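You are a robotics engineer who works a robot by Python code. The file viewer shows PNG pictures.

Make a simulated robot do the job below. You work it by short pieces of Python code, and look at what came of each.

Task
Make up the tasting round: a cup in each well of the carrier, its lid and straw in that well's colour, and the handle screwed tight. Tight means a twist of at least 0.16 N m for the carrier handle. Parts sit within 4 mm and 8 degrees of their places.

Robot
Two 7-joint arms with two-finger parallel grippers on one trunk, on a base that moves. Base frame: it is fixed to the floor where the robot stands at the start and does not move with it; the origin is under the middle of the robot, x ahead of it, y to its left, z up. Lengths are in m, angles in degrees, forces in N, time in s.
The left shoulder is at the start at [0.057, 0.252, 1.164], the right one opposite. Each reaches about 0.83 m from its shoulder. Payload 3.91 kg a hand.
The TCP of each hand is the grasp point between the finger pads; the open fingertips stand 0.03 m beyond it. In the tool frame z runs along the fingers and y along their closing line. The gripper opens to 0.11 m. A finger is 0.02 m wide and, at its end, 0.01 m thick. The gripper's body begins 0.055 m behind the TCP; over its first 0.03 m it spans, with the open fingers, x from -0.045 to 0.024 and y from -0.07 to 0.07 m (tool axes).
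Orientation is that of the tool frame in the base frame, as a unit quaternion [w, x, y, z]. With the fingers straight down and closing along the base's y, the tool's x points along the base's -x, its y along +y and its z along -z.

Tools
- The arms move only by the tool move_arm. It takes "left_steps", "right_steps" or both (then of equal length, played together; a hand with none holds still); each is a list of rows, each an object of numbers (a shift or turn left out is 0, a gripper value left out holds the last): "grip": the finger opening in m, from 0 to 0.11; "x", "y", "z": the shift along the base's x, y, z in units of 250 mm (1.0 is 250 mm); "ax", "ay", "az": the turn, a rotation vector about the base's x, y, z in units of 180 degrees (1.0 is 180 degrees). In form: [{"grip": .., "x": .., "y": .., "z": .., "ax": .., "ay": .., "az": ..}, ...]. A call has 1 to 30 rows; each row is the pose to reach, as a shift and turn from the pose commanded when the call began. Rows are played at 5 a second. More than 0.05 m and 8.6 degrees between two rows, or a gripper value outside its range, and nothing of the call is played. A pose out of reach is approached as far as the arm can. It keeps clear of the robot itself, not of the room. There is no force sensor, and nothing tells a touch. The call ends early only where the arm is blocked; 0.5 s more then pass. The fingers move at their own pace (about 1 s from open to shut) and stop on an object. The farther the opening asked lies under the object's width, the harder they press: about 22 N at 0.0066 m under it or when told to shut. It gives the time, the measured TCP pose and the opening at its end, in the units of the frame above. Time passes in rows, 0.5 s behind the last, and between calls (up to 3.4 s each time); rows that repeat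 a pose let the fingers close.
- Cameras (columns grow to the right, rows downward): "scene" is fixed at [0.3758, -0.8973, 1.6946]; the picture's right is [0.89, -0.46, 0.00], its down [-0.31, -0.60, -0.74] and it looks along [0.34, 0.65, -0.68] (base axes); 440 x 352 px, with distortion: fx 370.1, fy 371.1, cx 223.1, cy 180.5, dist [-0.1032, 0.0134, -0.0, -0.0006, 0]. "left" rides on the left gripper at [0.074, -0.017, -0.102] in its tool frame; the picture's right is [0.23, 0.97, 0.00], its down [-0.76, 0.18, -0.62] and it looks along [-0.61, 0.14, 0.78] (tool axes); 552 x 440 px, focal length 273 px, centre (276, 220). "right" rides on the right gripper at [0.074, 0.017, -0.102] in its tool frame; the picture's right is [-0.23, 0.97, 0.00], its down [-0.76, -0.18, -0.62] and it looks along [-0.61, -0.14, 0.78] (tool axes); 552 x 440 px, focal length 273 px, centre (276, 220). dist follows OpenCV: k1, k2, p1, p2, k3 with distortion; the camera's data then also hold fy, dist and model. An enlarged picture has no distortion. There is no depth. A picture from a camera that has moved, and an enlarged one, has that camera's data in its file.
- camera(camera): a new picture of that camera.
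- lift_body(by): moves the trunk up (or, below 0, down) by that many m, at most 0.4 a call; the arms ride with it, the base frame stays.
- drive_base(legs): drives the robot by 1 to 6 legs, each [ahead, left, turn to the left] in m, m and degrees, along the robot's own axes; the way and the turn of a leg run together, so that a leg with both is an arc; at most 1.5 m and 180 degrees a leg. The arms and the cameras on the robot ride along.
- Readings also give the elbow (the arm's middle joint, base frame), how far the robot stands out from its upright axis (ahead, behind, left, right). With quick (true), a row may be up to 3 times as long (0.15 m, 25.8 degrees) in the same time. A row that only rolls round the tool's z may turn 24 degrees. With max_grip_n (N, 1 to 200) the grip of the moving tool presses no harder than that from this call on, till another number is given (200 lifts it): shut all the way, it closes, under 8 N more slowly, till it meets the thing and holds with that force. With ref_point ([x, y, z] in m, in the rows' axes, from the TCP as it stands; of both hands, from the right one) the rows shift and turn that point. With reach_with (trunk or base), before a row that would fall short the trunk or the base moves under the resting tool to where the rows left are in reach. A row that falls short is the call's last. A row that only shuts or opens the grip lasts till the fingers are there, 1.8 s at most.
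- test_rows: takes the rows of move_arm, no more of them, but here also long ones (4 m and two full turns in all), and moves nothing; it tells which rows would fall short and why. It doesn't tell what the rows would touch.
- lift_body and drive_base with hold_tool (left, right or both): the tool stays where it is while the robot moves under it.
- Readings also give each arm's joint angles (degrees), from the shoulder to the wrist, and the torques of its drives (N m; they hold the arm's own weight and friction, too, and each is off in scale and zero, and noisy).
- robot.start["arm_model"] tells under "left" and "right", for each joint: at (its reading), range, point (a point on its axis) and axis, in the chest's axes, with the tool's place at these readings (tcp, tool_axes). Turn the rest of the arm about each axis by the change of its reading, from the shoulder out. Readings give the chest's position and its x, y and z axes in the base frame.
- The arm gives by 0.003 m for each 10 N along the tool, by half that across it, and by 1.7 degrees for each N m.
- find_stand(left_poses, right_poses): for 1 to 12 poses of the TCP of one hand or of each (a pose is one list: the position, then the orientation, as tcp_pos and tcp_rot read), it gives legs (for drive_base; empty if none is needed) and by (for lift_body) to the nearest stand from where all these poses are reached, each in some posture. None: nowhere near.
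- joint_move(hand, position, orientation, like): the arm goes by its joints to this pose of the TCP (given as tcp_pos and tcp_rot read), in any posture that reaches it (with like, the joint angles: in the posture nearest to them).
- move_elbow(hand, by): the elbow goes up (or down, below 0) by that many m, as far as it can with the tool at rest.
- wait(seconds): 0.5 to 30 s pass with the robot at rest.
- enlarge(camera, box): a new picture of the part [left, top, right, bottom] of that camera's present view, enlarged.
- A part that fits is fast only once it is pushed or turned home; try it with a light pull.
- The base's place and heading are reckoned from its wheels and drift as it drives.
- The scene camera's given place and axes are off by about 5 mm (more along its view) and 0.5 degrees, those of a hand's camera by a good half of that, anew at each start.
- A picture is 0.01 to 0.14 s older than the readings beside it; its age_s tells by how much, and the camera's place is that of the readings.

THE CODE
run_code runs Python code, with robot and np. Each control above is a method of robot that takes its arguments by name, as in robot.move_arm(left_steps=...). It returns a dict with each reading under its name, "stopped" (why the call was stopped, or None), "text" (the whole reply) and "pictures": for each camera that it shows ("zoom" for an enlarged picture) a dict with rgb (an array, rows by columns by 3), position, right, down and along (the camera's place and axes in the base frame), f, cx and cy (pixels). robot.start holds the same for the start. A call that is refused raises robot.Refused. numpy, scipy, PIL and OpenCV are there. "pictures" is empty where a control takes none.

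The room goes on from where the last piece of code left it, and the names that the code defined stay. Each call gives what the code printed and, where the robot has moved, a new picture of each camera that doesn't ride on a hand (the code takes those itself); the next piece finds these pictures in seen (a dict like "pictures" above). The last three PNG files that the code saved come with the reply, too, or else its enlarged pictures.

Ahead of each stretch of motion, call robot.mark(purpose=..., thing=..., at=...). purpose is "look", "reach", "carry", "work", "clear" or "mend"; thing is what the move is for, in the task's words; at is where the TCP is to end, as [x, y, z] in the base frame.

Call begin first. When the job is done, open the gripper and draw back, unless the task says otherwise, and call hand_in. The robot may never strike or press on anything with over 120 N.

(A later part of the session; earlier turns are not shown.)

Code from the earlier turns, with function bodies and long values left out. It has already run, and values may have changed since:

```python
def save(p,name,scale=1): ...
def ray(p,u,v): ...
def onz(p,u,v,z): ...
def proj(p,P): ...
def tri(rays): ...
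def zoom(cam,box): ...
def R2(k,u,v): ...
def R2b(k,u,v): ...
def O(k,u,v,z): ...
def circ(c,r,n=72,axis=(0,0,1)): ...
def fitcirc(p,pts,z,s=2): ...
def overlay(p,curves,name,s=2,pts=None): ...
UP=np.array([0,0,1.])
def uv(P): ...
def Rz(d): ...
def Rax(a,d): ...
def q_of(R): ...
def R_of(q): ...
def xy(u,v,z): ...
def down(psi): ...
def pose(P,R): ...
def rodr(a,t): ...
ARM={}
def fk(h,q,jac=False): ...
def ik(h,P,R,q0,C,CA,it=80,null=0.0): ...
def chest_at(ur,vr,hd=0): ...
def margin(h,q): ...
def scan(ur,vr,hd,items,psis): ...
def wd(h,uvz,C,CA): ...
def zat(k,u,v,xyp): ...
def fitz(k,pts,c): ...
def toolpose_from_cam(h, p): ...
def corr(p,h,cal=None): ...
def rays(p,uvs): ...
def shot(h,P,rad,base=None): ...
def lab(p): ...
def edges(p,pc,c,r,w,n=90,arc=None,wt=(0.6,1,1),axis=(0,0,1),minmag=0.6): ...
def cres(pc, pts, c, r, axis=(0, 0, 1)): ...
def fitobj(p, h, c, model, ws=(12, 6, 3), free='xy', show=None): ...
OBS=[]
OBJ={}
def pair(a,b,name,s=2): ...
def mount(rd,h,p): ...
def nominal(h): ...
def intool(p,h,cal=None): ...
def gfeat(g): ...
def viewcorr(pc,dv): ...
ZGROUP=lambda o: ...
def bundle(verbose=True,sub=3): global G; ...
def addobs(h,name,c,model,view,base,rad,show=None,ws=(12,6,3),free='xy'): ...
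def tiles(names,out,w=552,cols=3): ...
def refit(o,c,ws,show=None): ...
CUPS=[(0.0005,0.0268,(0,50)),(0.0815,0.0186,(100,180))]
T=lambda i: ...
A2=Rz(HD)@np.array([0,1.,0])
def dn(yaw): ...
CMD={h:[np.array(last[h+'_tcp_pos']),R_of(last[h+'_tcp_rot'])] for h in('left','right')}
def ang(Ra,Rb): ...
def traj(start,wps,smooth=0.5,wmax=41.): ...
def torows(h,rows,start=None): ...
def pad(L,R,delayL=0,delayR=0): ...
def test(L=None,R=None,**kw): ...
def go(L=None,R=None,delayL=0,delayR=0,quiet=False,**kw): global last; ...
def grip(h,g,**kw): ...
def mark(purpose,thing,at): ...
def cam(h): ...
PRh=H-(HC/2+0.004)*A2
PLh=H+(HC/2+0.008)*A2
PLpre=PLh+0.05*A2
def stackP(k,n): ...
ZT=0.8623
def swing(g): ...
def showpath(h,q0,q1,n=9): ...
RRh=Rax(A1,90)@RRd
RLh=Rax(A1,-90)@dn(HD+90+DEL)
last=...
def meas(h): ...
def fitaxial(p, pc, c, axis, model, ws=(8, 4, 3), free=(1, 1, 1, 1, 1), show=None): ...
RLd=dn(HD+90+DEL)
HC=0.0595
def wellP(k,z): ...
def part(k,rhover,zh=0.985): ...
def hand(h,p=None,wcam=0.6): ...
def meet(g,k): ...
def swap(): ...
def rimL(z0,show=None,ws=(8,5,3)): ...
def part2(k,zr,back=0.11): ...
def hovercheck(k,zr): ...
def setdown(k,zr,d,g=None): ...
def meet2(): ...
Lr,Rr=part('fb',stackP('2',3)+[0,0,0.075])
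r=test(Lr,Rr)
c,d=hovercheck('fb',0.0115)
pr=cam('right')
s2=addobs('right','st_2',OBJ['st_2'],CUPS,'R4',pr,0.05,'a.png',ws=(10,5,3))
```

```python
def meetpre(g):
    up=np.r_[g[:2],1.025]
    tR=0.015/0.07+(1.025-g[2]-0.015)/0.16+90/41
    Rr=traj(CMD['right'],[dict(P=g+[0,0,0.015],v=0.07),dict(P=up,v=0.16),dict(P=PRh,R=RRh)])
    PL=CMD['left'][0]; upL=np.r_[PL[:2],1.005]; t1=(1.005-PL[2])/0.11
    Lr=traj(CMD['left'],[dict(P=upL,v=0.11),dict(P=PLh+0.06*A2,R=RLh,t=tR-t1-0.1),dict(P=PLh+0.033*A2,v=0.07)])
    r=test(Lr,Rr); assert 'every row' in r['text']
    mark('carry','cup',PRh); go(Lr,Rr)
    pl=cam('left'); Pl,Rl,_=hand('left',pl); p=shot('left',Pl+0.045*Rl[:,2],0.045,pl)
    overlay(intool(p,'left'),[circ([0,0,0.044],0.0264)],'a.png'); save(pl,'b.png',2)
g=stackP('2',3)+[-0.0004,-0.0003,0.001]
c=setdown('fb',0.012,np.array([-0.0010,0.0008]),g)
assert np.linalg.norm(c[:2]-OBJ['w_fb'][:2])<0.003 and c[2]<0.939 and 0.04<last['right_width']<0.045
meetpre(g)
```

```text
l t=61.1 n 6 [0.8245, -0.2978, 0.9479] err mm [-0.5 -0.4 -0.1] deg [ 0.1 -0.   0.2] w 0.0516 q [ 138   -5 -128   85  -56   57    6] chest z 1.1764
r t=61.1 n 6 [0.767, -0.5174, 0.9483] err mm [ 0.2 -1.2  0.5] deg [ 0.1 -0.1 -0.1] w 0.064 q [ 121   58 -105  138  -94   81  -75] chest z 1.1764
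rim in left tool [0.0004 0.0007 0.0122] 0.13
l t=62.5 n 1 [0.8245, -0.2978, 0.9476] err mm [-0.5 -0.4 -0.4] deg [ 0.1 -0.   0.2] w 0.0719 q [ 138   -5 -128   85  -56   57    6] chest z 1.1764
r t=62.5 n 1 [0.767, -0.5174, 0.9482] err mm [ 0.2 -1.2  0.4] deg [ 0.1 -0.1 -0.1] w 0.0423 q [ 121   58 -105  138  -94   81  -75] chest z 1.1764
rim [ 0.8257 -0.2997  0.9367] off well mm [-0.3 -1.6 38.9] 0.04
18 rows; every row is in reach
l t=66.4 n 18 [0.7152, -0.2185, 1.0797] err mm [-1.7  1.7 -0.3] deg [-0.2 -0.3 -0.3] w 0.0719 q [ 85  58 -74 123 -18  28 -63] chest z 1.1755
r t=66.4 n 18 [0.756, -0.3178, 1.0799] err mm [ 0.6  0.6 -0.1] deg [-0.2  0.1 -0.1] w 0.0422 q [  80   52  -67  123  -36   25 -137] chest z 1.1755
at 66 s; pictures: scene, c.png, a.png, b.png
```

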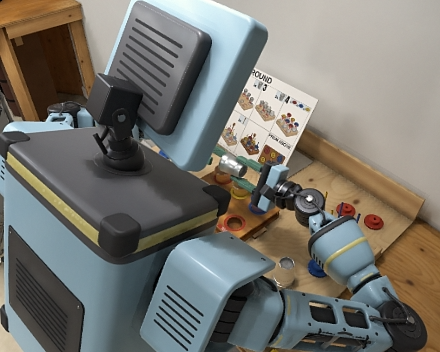

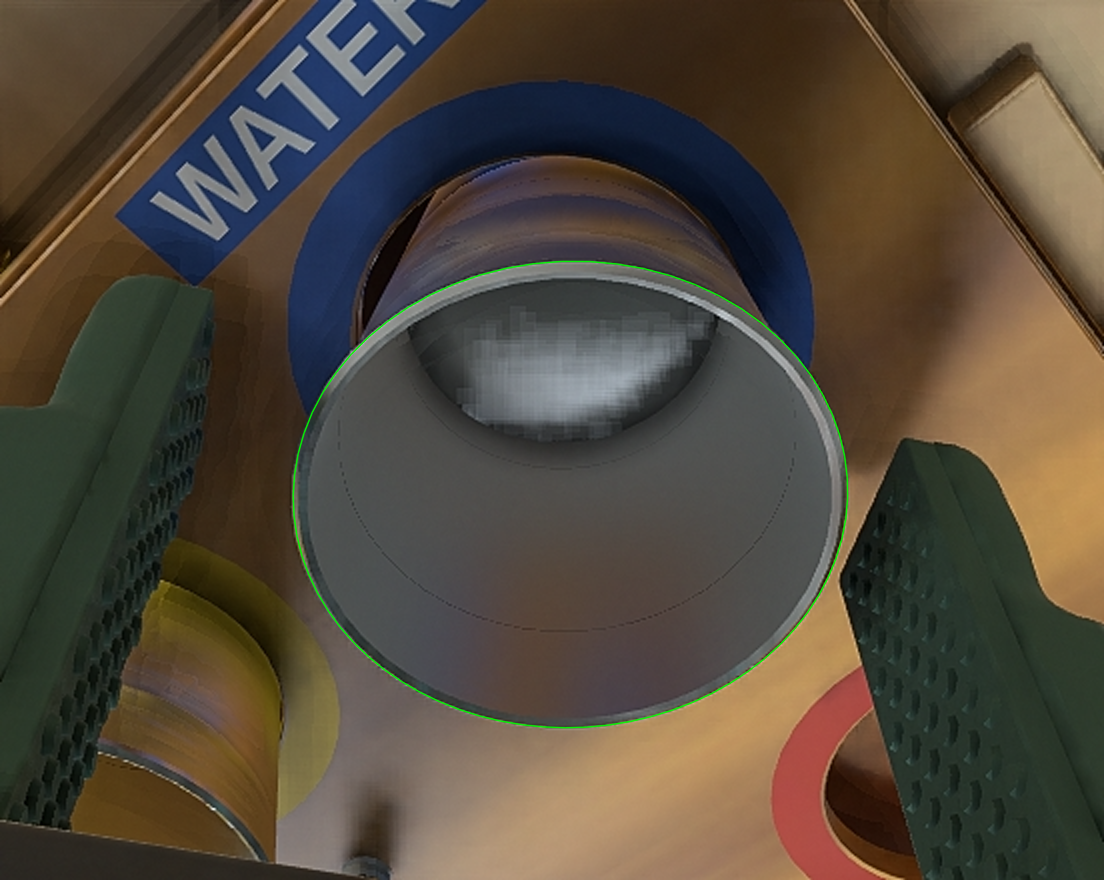

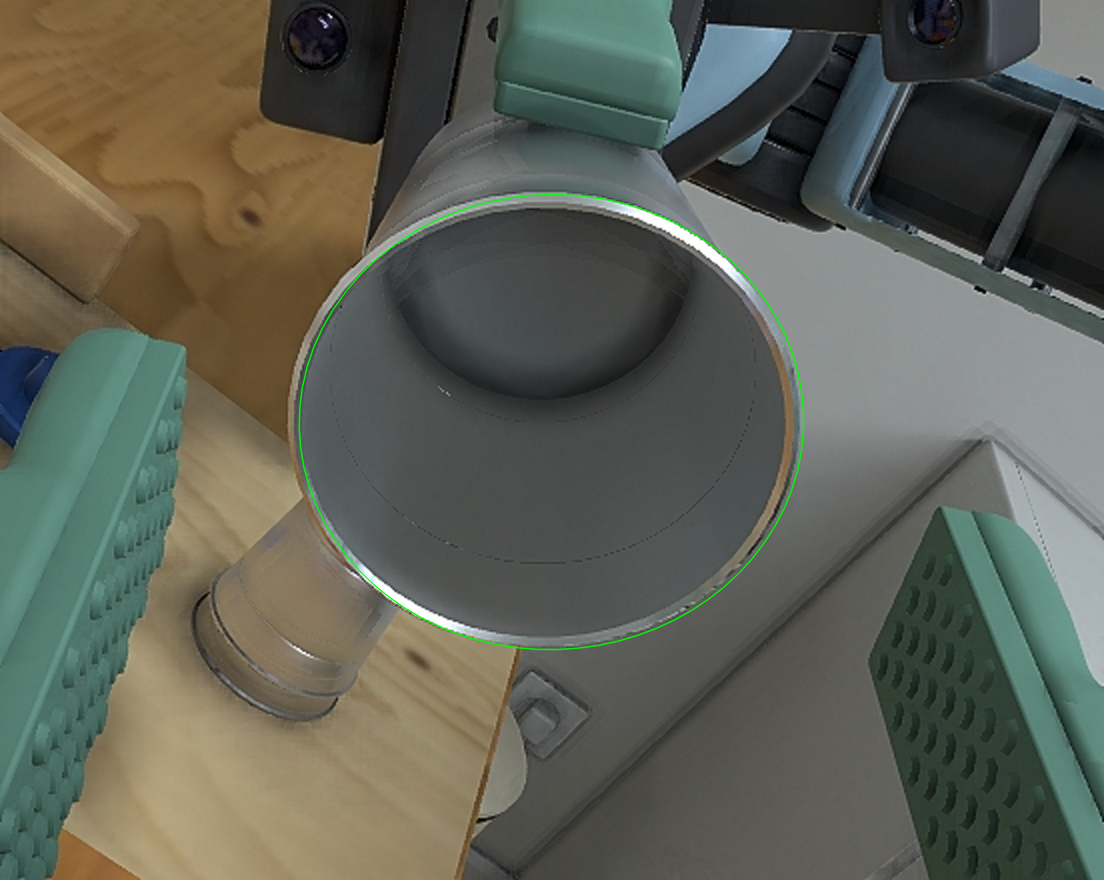

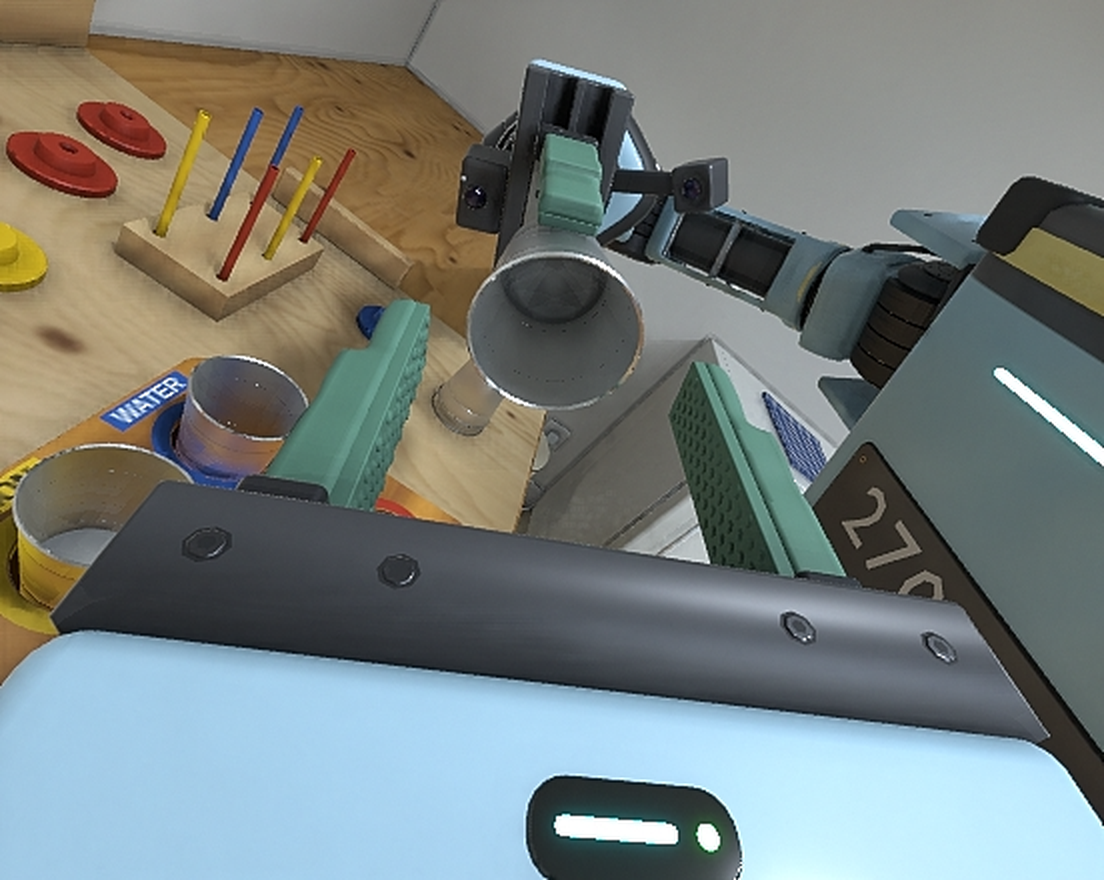

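```python
def closein(back=0.0,dy=0.0):
    tgt=PLh+back*A2+dy*RLh[:,1]; mark('reach','cup',tgt); go(L=traj(CMD['left'],[dict(P=tgt,v=0.08)],smooth=0.4))
closein(dy=-0.0005); rimL(0.011); swap()
Lr,Rr=part('ny',stackP('2',2)+[0,0,0.075])
r=test(Lr,Rr); assert 'every row' in r['text']
mark('carry','cup',wellP('ny',0.947)); go(Lr,Rr)
c,d=hovercheck('ny',0.0115)
pr=cam('right'); 
s2=addobs('right','st2b',OBJ['st_2'],[(0.0005,0.0268,(0,50)),(0.071,0.019,(100,180))],'R5',pr,0.05,'a.png',ws=(10,5,3)); OBS.pop(); print(hand('right',pr,1.0)[0]-s2)
```

```text
l t=67.6 n 4 [0.7301, -0.25, 1.0788] err mm [ 0.7  0.8 -1. ] deg [-0.1 -0.1 -0.2] w 0.0719 q [ 88  53 -77 123 -21  22 -60] chest z 1.1755
rim in left tool [-0.0016  0.0006  0.0122] 0.11
l t=69.1 n 1 [0.7306, -0.2491, 1.0781] err mm [ 1.2  1.7 -1.7] deg [-0.1 -0.1 -0.2] w 0.0518 q [ 88  53 -77 123 -21  23 -60] chest z 1.1755
r t=69.9 n 1 [0.756, -0.3179, 1.0796] err mm [ 0.6  0.5 -0.4] deg [ 0.1 -0.4 -0. ] w 0.0639 q [  79   52  -66  123  -36   25 -137] chest z 1.1755
18 rows; every row is in reach
l t=73.9 n 18 [0.6961, -0.1572, 0.9842] err mm [-1.6  0.7 -0.8] deg [-0.4 -0.1  0.2] w 0.0517 q [ 145   30 -126  121  -74   62   13] chest z 1.1763
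r t=73.9 n 18 [0.7659, -0.5158, 1.011] err mm [-1.3  0.1 -0.3] deg [ 0.   0.  -0.1] w 0.0639 q [124  59 -94 138 -83  89 -76] chest z 1.1763
rim in left tool [ 0.0005 -0.0001  0.0091] 0.17
well seen - stored mm [-0.3  1.7  0. ] tcp - well [-0.5  1.1 85.2]
right st2b [ 0.7669 -0.5161  0.861 ] [20, 40] 0.18
[-0.      0.0009  0.1511]
at 74 s; pictures: scene, c.png, a.png
```

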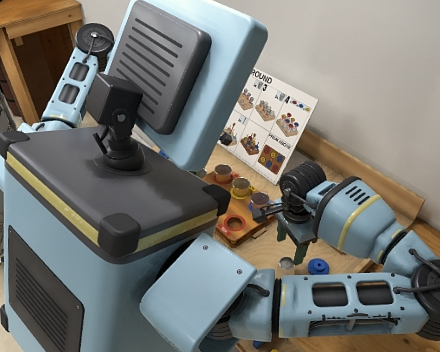

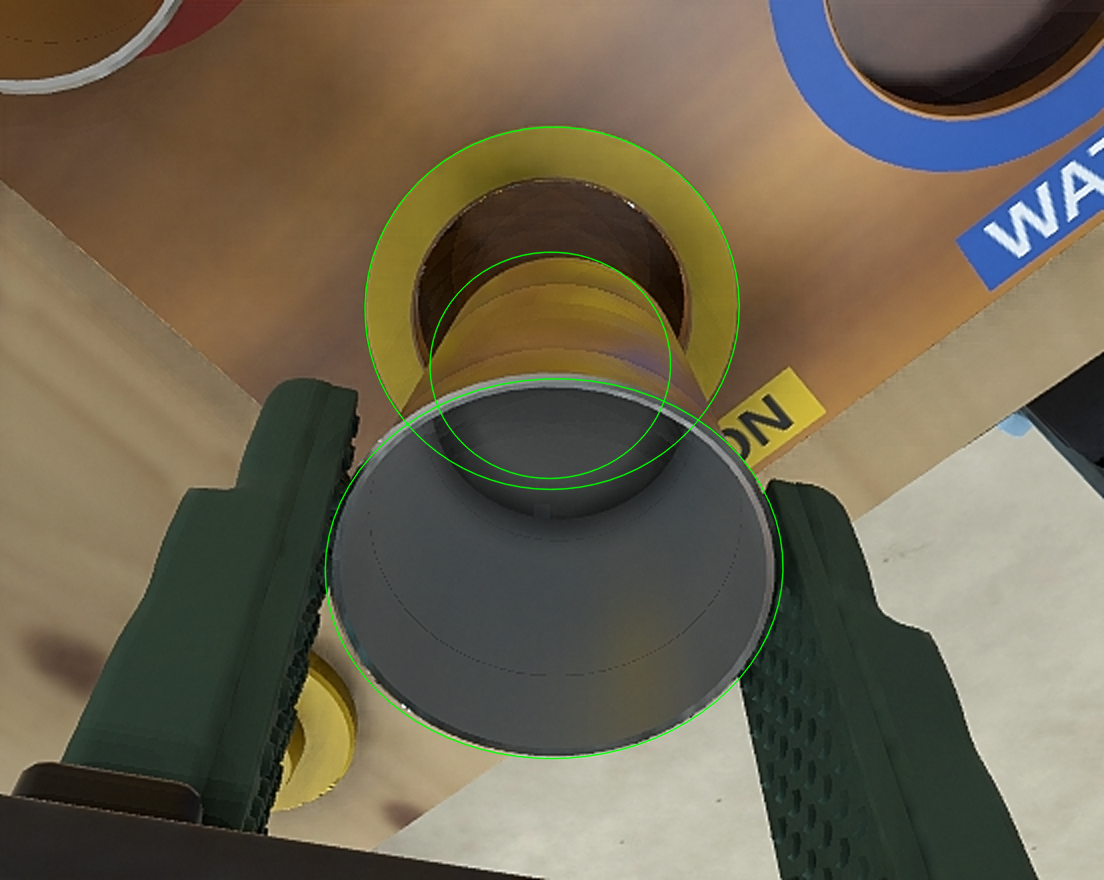

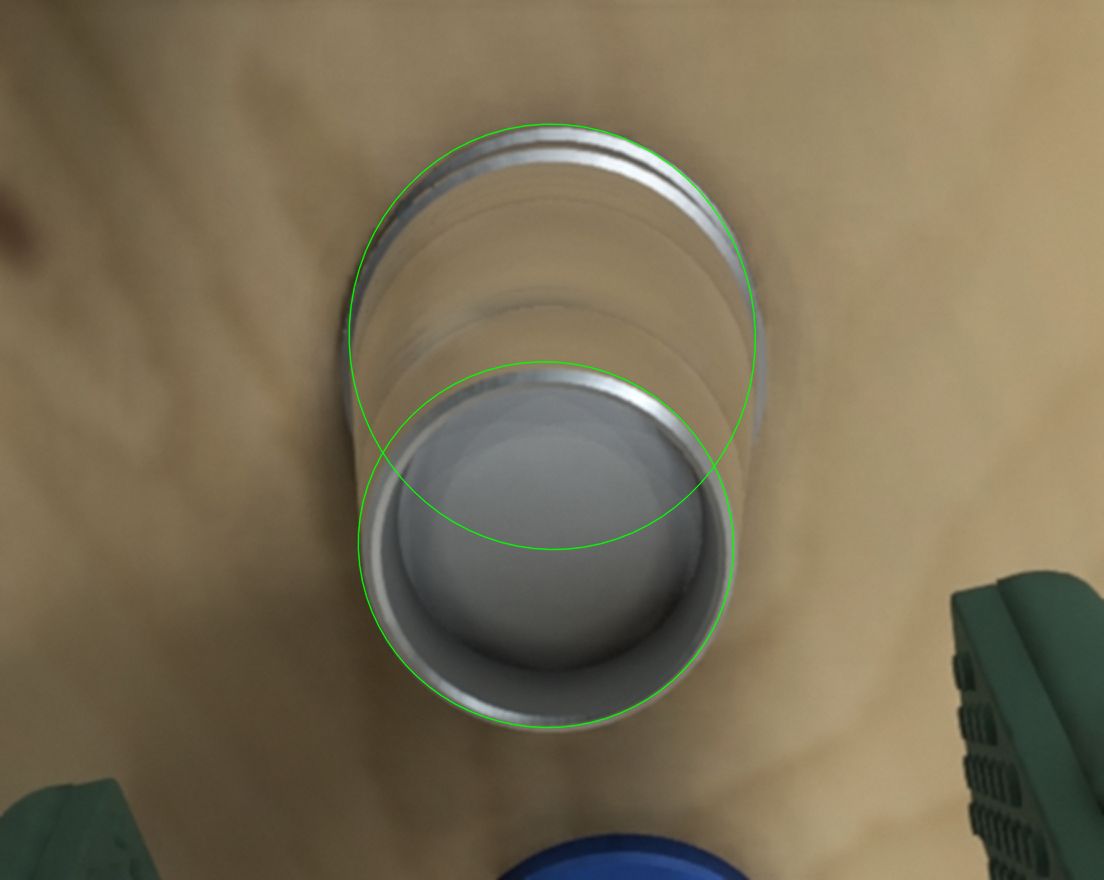

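```python
g=stackP('2',2)+[0,-0.0003,0.001]
c=setdown('ny',0.011,np.array([0.0013,-0.0011]),g)
assert np.linalg.norm(c[:2]-OBJ['w_ny'][:2])<0.003 and c[2]<0.939 and 0.04<last['right_width']<0.045
meetpre(g)
```

```text
l t=75.4 n 6 [0.6994, -0.1582, 0.9463] err mm [ 0.4  0.8 -0.7] deg [ 0.2 -0.2  0.2] w 0.0517 q [ 140   28 -128  120  -79   58   16] chest z 1.1798
r t=75.4 n 6 [0.7673, -0.5159, 0.9377] err mm [0.1 0.3 0.4] deg [ 0.   0.1 -0.1] w 0.0639 q [ 114   58 -101  137  -97   83  -75] chest z 1.1798
rim in left tool [ 0.0004 -0.0004  0.0091] 0.15
l t=77.1 n 1 [0.6994, -0.1584, 0.9464] err mm [ 0.4  0.6 -0.6] deg [ 0.2 -0.2  0.2] w 0.0719 q [ 140   28 -128  120  -79   58   16] chest z 1.1798
r t=77.1 n 1 [0.7673, -0.516, 0.9376] err mm [0.1 0.2 0.3] deg [ 0.   0.1 -0.1] w 0.042 q [ 114   58 -101  137  -97   83  -75] chest z 1.1798
rim [ 0.6996 -0.1592  0.9376] off well mm [ 1.9 -1.3 39.9] 0.05
19 rows; every row is in reach
l t=81.2 n 19 [0.7171, -0.2212, 1.0798] err mm [ 0.2 -1.  -0.2] deg [-0.1  0.2  0. ] w 0.0719 q [ 89  58 -79 123 -13  27 -68] chest z 1.1785
r t=81.2 n 19 [0.7559, -0.3191, 1.0797] err mm [ 0.5 -0.7 -0.3] deg [-0.1  0.1 -0. ] w 0.0418 q [  77   51  -64  123  -39   26 -134] chest z 1.1785
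at 81 s; pictures: scene, c.png, a.png, b.png
```

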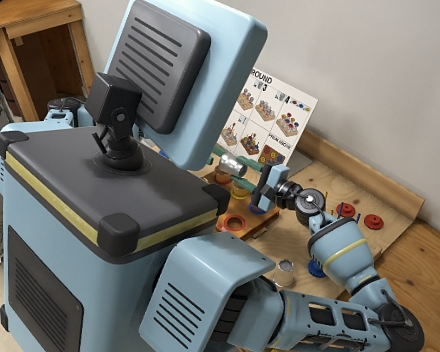

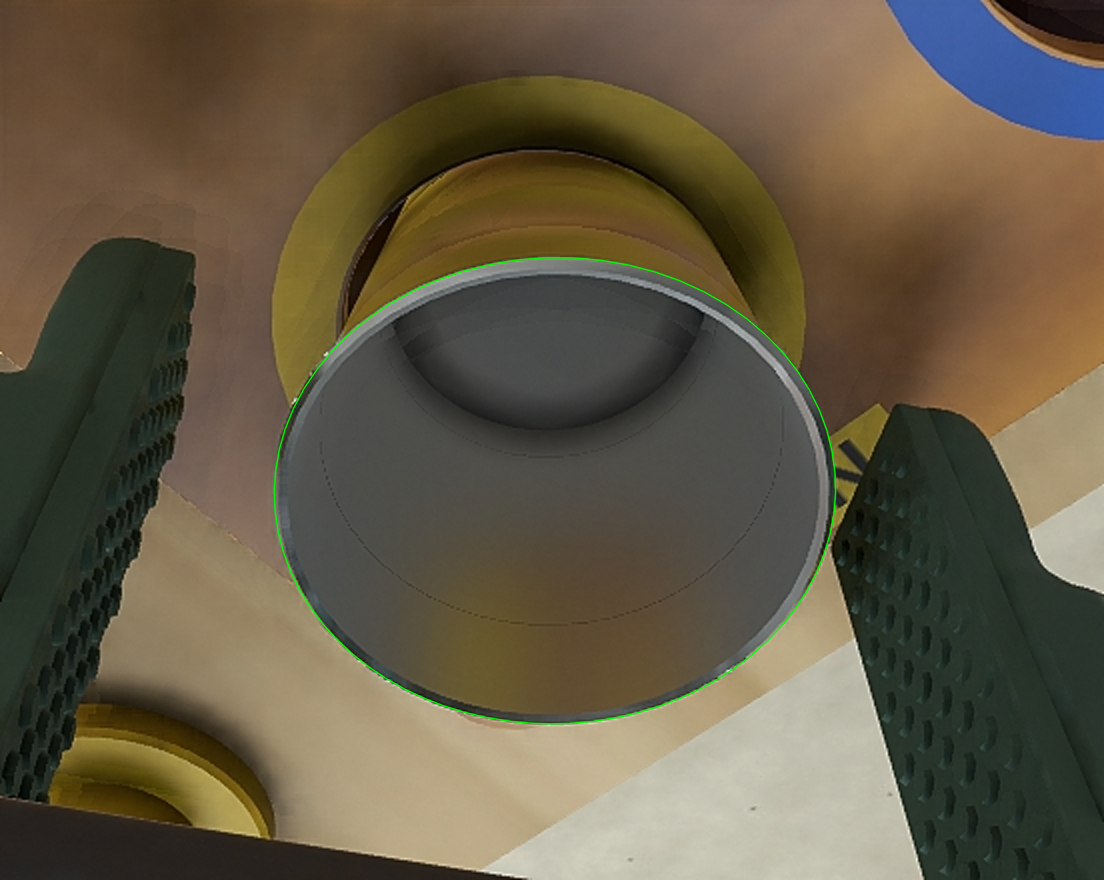

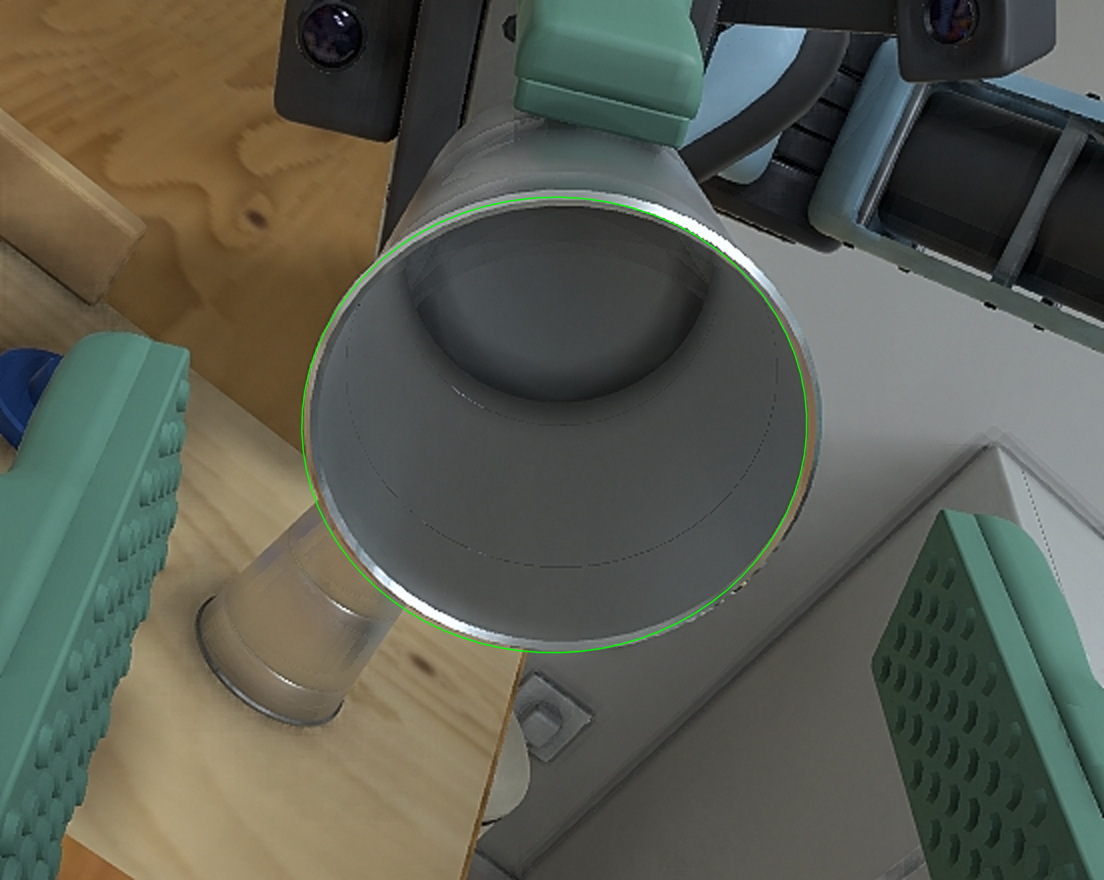

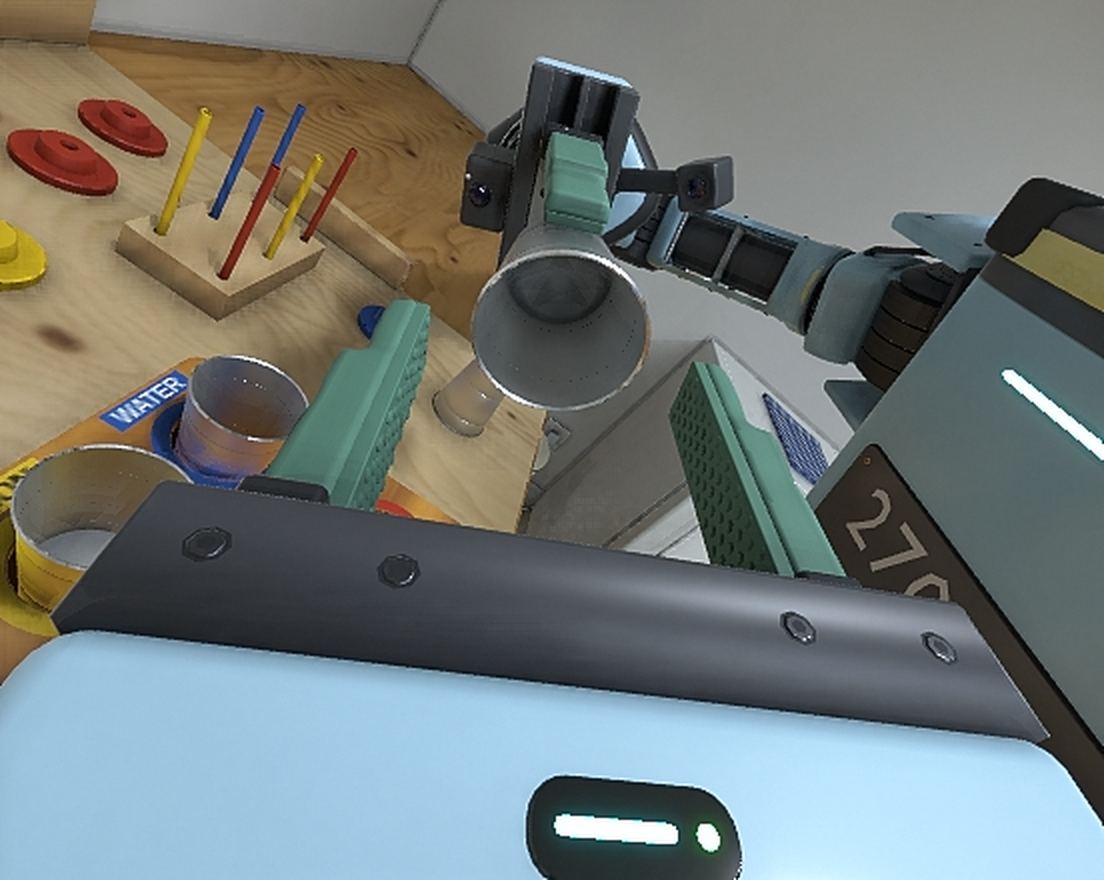

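```python
closein(dy=0.0003); rimL(0.011); swap()
Lr,Rr=part('nb',stackP('2',1)+[0,0,0.075])
r=test(Lr,Rr); assert 'every row' in r['text']
mark('carry','cup',wellP('nb',0.947)); go(Lr,Rr)
c,d=hovercheck('nb',0.0115)
pr=cam('right'); 
s2=addobs('right','st2b',OBJ['st_2'],[(0.0005,0.0268,(0,50)),(0.0605,0.019,(100,180))],'R5',pr,0.05,'a.png',ws=(10,5,3)); OBS.pop(); print(hand('right',pr,1.0)[0]-s2)
```

```text
l t=82.3 n 4 [0.7283, -0.2515, 1.079] err mm [-0.4 -0.5 -1.1] deg [-0.1  0.2  0. ] w 0.0719 q [ 91  53 -81 123 -15  22 -66] chest z 1.1785
rim in left tool [-0.0001  0.0002  0.0114] 0.11
l t=83.9 n 1 [0.7278, -0.2511, 1.0791] err mm [-0.9 -0.1 -1. ] deg [-0.1  0.1 -0.2] w 0.0518 q [ 91  53 -81 123 -15  22 -66] chest z 1.1785
r t=84.5 n 1 [0.7566, -0.3195, 1.0808] err mm [ 1.2 -1.1  0.8] deg [ 0.1  0.  -0.1] w 0.0643 q [  77   51  -64  123  -39   26 -135] chest z 1.1785
18 rows; every row is in reach
l t=88.6 n 18 [0.7129, -0.2371, 0.9849] err mm [-2.1  1.  -0.1] deg [-0.2 -0.2  0.4] w 0.0518 q [ 147   15 -124  116  -67   56   20] chest z 1.1752
r t=88.6 n 18 [0.7682, -0.5157, 1.0011] err mm [1.  0.2 0.3] deg [-0.  -0.1  0. ] w 0.0643 q [121  59 -92 138 -85  90 -76] chest z 1.1752
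rim in left tool [-0.0012  0.0006  0.012 ] 0.06
well seen - stored mm [0.1 1.6 0. ] tcp - well [-0.7  0.1 86.5]
right st2b [ 0.7669 -0.5159  0.861 ] [2, 35] 0.2
[ 0.0019 -0.0006  0.1398]
at 89 s; pictures: scene, c.png, a.png
```

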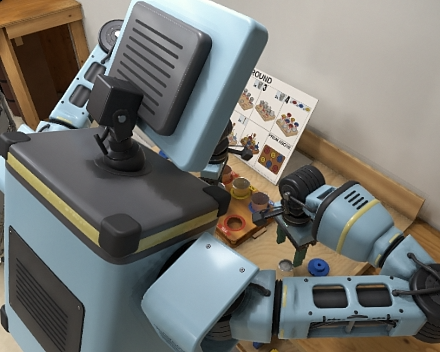

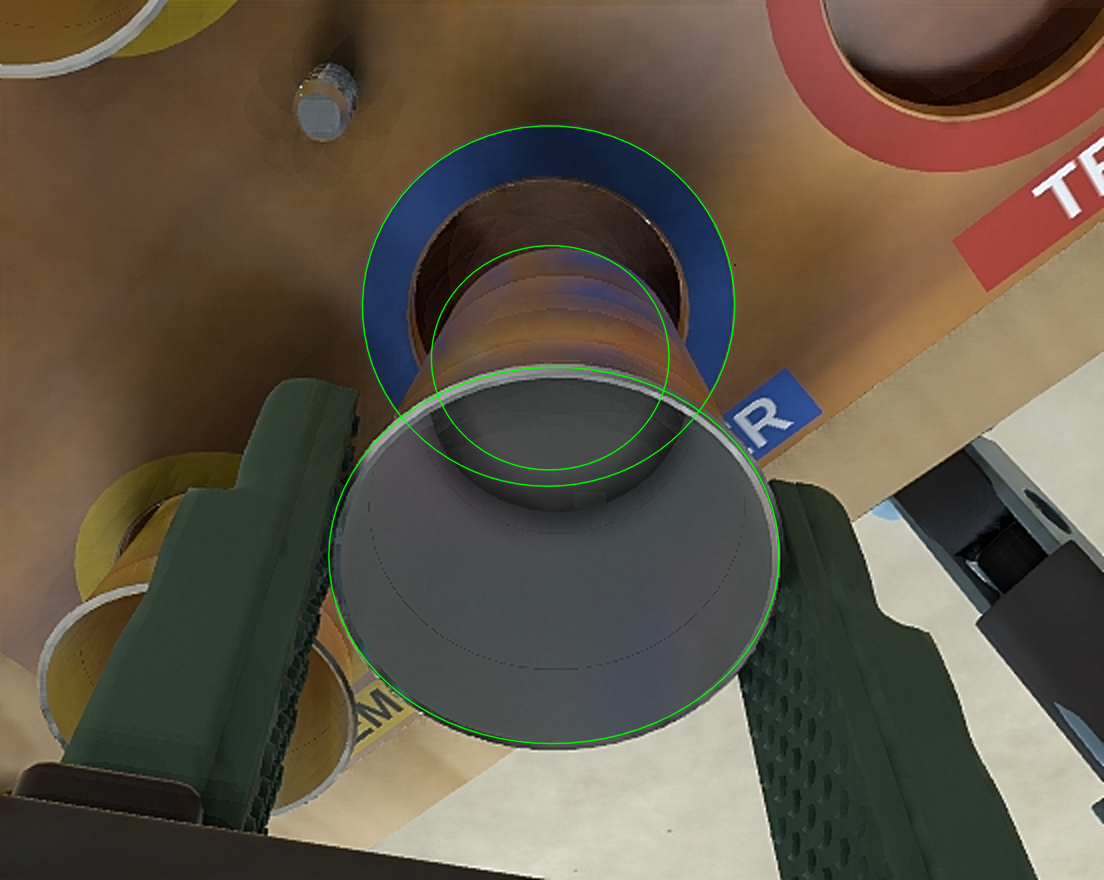

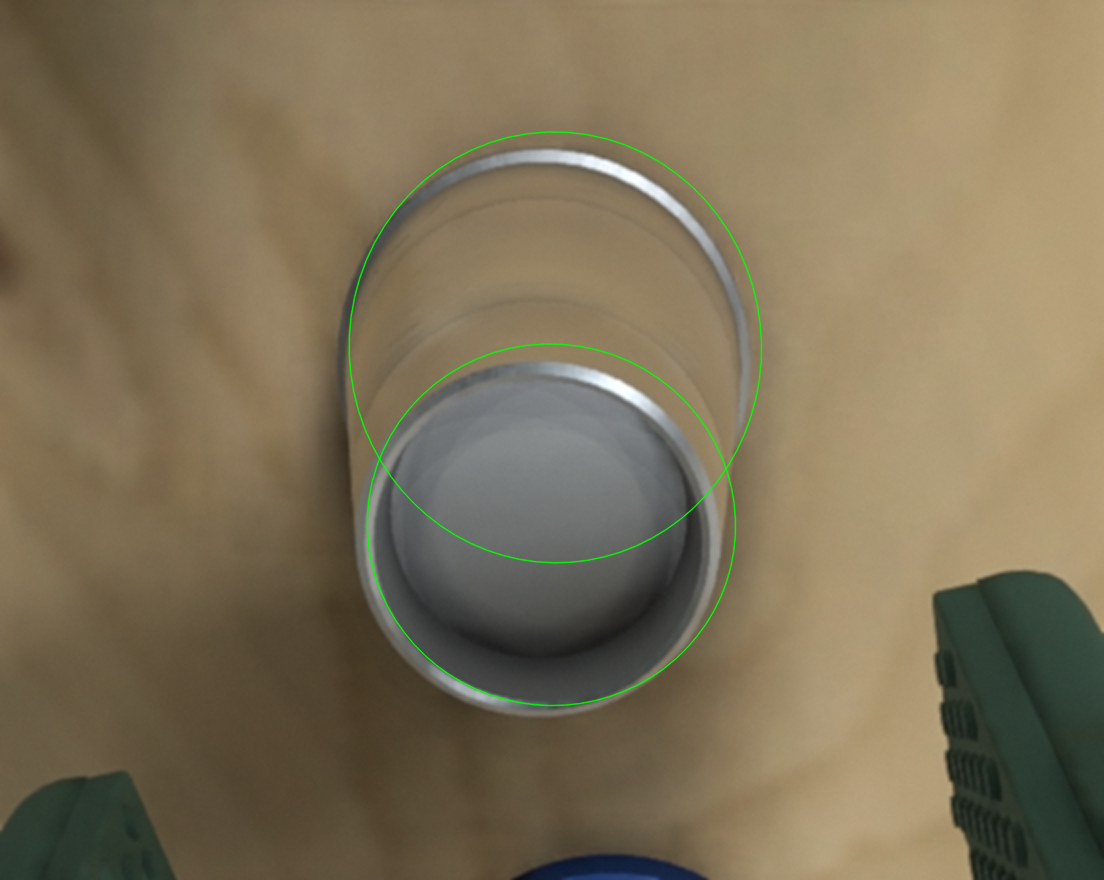

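```python
g=stackP('2',1)+[0.0008,-0.001,0.001]
c=setdown('nb',0.0115,np.array([0.0008,-0.0002]),g)
assert np.linalg.norm(c[:2]-OBJ['w_nb'][:2])<0.003 and c[2]<0.939 and 0.04<last['right_width']<0.045
c,e=meet(g,'nr')
```

```text
l t=90.2 n 6 [0.7136, -0.2378, 0.9464] err mm [-2.2  0.5 -1.1] deg [-0.2 -0.2  0.4] w 0.0518 q [ 144   13 -127  116  -72   53   23] chest z 1.1752
r t=90.2 n 6 [0.7683, -0.5163, 0.926] err mm [ 0.3  0.6 -0.8] deg [0. 0. 0.] w 0.0643 q [111  59 -98 137 -99  84 -76] chest z 1.1752
rim in left tool [-0.0012  0.0006  0.0121] 0.08
l t=92.8 n 1 [0.7138, -0.2374, 0.9465] err mm [-2.   0.9 -1. ] deg [-0.2 -0.2  0.4] w 0.0716 q [ 144   13 -127  116  -72   53   22] chest z 1.1752
r t=92.8 n 1 [0.7684, -0.5162, 0.9261] err mm [ 0.4  0.7 -0.7] deg [-0.  -0.1  0. ] w 0.0 q [111  59 -98 137 -99  84 -76] chest z 1.1752
rim [ 0.7148 -0.2392  0.937 ] off well mm [-0.1 -1.1 39.2] 0.07
Traceback (most recent call last):
  File "code49", line 4, in <module>
    assert np.linalg.norm(c[:2]-OBJ['w_nb'][:2])<0.003 and c[2]<0.939 and 0.04<last['right_width']<0.045
           ^^^^^^^^^^^^^^^^^^^^^^^^^^^^^^^^^^^^^^^^^^^^^^^^^^^^^^^^^^^^^^^^^^^^^^^^^^^^^^^^^^^^^^^^^^^^^
AssertionError
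at 93 s; pictures: scene, c.png
```

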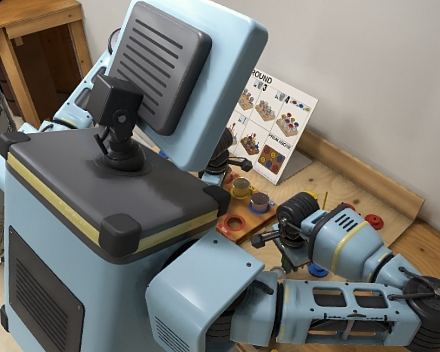

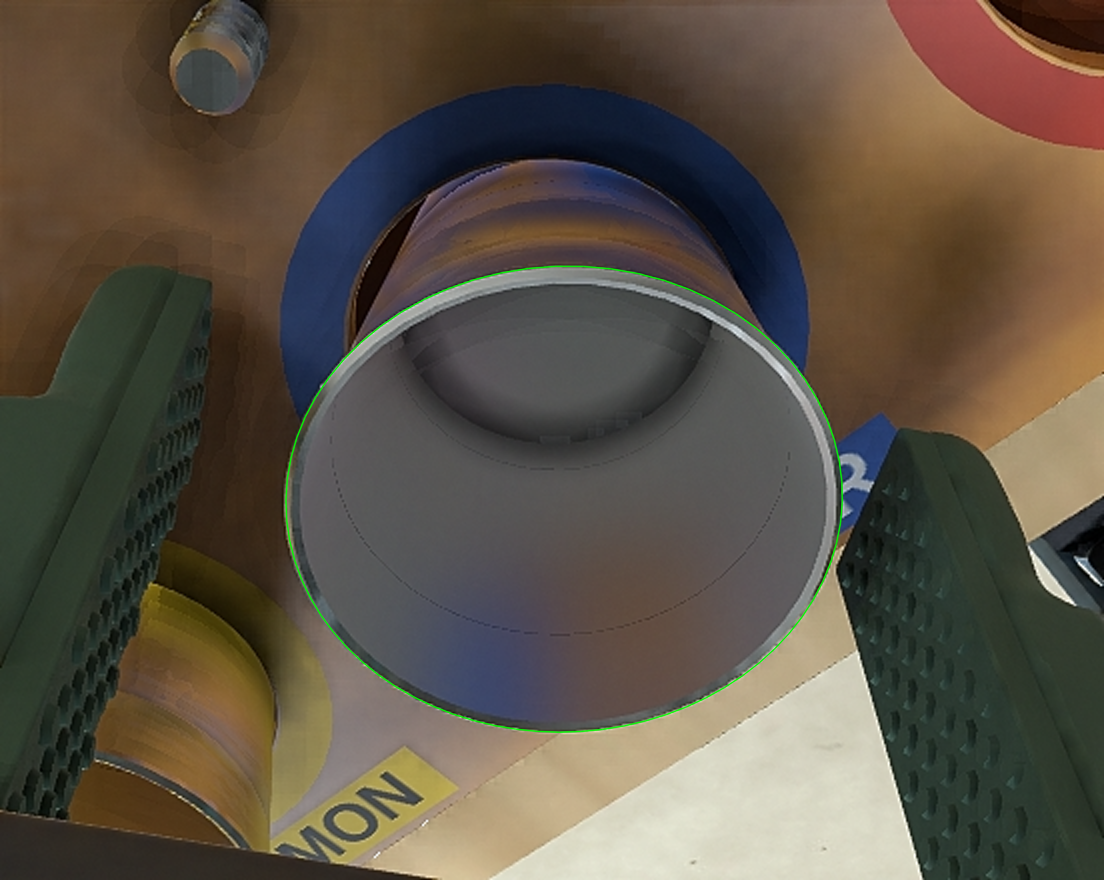

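```python
pr=cam('right'); save(pr,'a.png',2); save(zoom('scene',[250,225,340,297]),'b.png',2); save(cam('left'),'c.png',2)
print(last['text'])
```

```text
clock: 92.8
left_tcp_pos: [0.7138, -0.2374, 0.9465]
left_tcp_rot: [0.001, 0.93, -0.368, 0.002]
left_width: 0.0716
left_joint angles: [143.5, 12.7, -127.2, 115.8, -72.2, 52.6, 22.5]
left_joint torques: [17.78, 1.6, 5.98, -2.31, 0.69, 0.23, 0.35]
left_elbow: [0.5867, -0.0229, 1.3147]
right_tcp_pos: [0.7684, -0.5162, 0.9261]
right_tcp_rot: [0.001, 0.031, 1.0, 0.0]
right_width: 0.0
right_joint angles: [110.7, 58.8, -97.8, 137.3, -98.9, 84.1, -75.8]
right_joint torques: [11.49, 0.1, 6.16, 2.31, 0.05, 0.15, 0.04]
right_elbow: [0.7959, -0.8235, 1.1523]
left joints allow a turn about the tool's z of: [190.0, -170.0]
right joints allow a turn about the tool's z of: [250.0, -90.0]
trunk travel left (down, up): [-0.43, 0.085]
robot x, y, heading: [0.3705, -0.4325, 21.4]
stands out: [0.463, 0.28, 0.373, 0.587]
chest position: [0.4039, -0.4164, 1.1752]
chest axes: [[0.8515, 0.3355, -0.403], [-0.3666, 0.9304, 0.0], [0.3749, 0.1477, 0.9152]]
at 93 s; pictures: a.png, b.png, c.png
```

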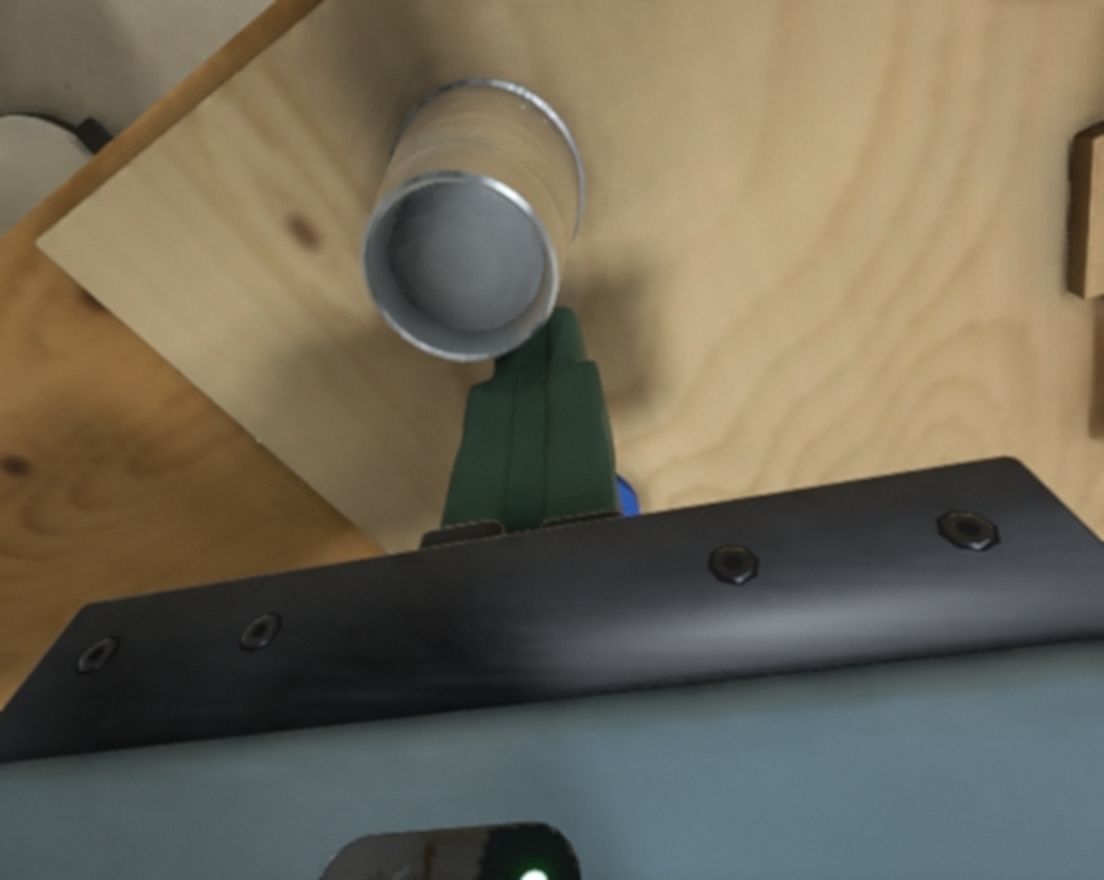

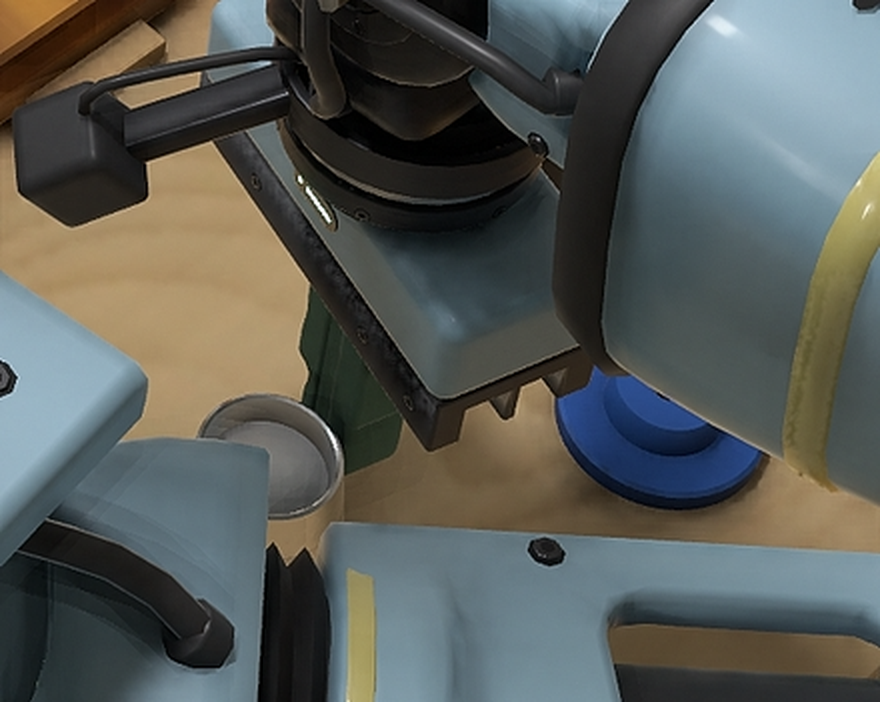

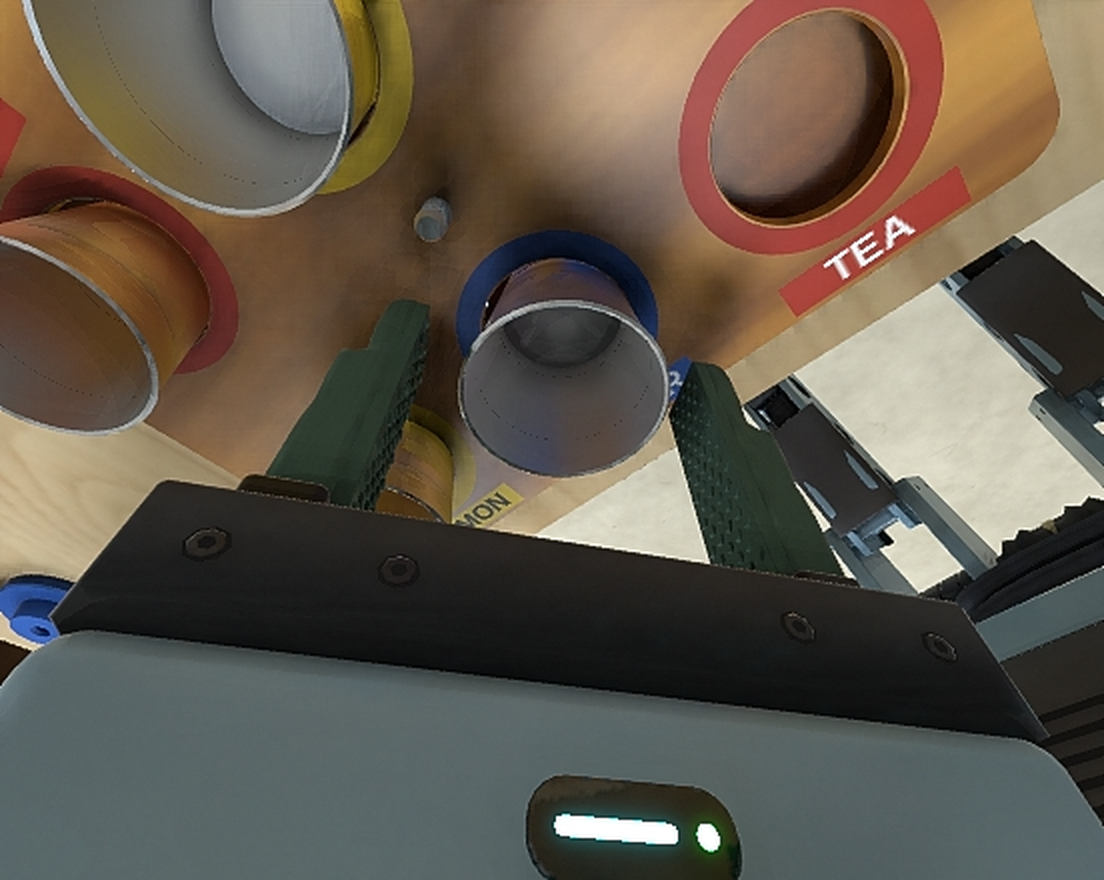

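```python
pc=corr(pr,'right'); c0=onz(pc,461/2,262/2,ZT+HC); print(c0)
p=shot('right',c0-[0,0,0.02],0.045,pr)
M1=[(0.0008,0.0267,(0,70)),(0.0595,0.0187,(60,180))]
c,E,e=fitobj(p,'right',np.r_[c0[:2],ZT],M1,ws=(14,8,3),show='a.png'); print(c,e,uv(c),'rel. tcp',c-hand('right',pr,1.0)[0])
c6=c.copy()
g=np.r_[c6[:2],ZT+HC+0.004]
P=CMD['right'][0]
Rr=traj(CMD['right'],[dict(P=P+[0.004,0.001,0.05],v=0.12),dict(P=g+[0,0,0.05],grip=0.075,t=1.0),dict(P=g,v=0.08)],smooth=0.4)
_=test(R=Rr)
C=np.array(last['chest position']);CA=np.array(last['chest axes']).T
print(np.linalg.norm(g+0.19*UP-(C+CA@ARM['right']['pt'][1])))
```

```text
[ 0.7338 -0.5214  0.9218]
[ 0.7366 -0.5227  0.8623] 0.0001314087237527156 [ 0.6037 -0.6719  0.8623] rel. tcp [-0.0322 -0.0066 -0.0631]
13 rows; every row is in reach
0.259316386312675
at 93 s; pictures: scene, a.png
```

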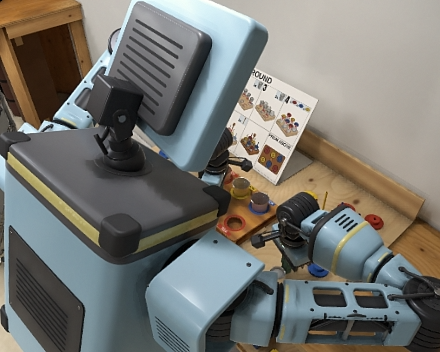

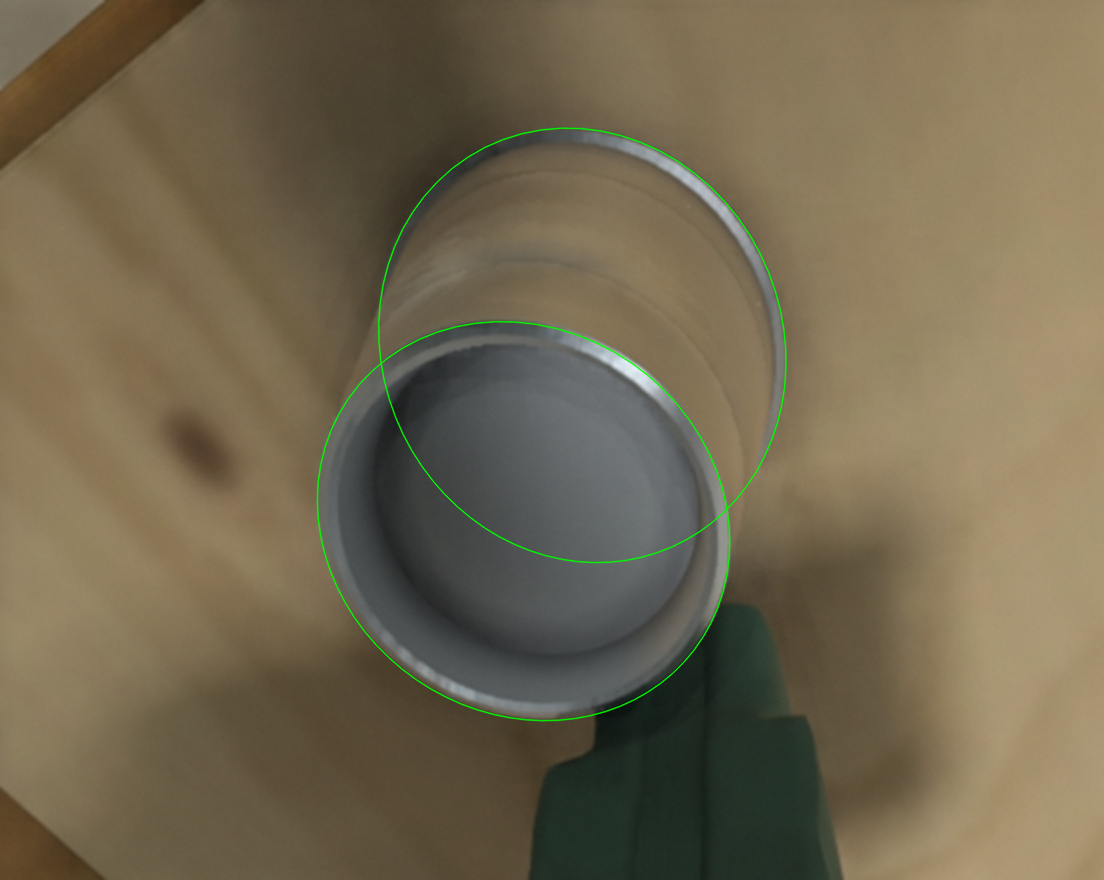

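```python
P=CMD['right'][0]
mark('mend','cup',g)
Rr=traj(CMD['right'],[dict(P=P+[0.003,0.0005,0.02],v=0.1),dict(P=P+[0.003,0.0005,0.048],v=0.12,grip=0.07),dict(P=g+[0,0,0.046],t=0.6)],smooth=0.4)
go(R=Rr)
pr=cam('right'); p=shot('right',c6+[0,0,0.04],0.045,pr)
c,E,e=fitobj(p,'right',c6,M1,ws=(14,8,3),show='a.png'); d=c-hand('right',pr,1.0)[0]; print(c,e,'rel. tcp',d); save(pr,'b.png',2)
```

```text
r t=95.0 n 8 [0.7369, -0.5221, 0.9725] err mm [0.3 0.6 0.7] deg [-0.  -0.1  0. ] w 0.0697 q [115  59 -94 144 -91  88 -70] chest z 1.1773
[ 0.7352 -0.5231  0.8623] 0.00011017608749443834 rel. tcp [-0.0014 -0.0018 -0.1094]
at 95 s; pictures: scene, a.png, b.png
```

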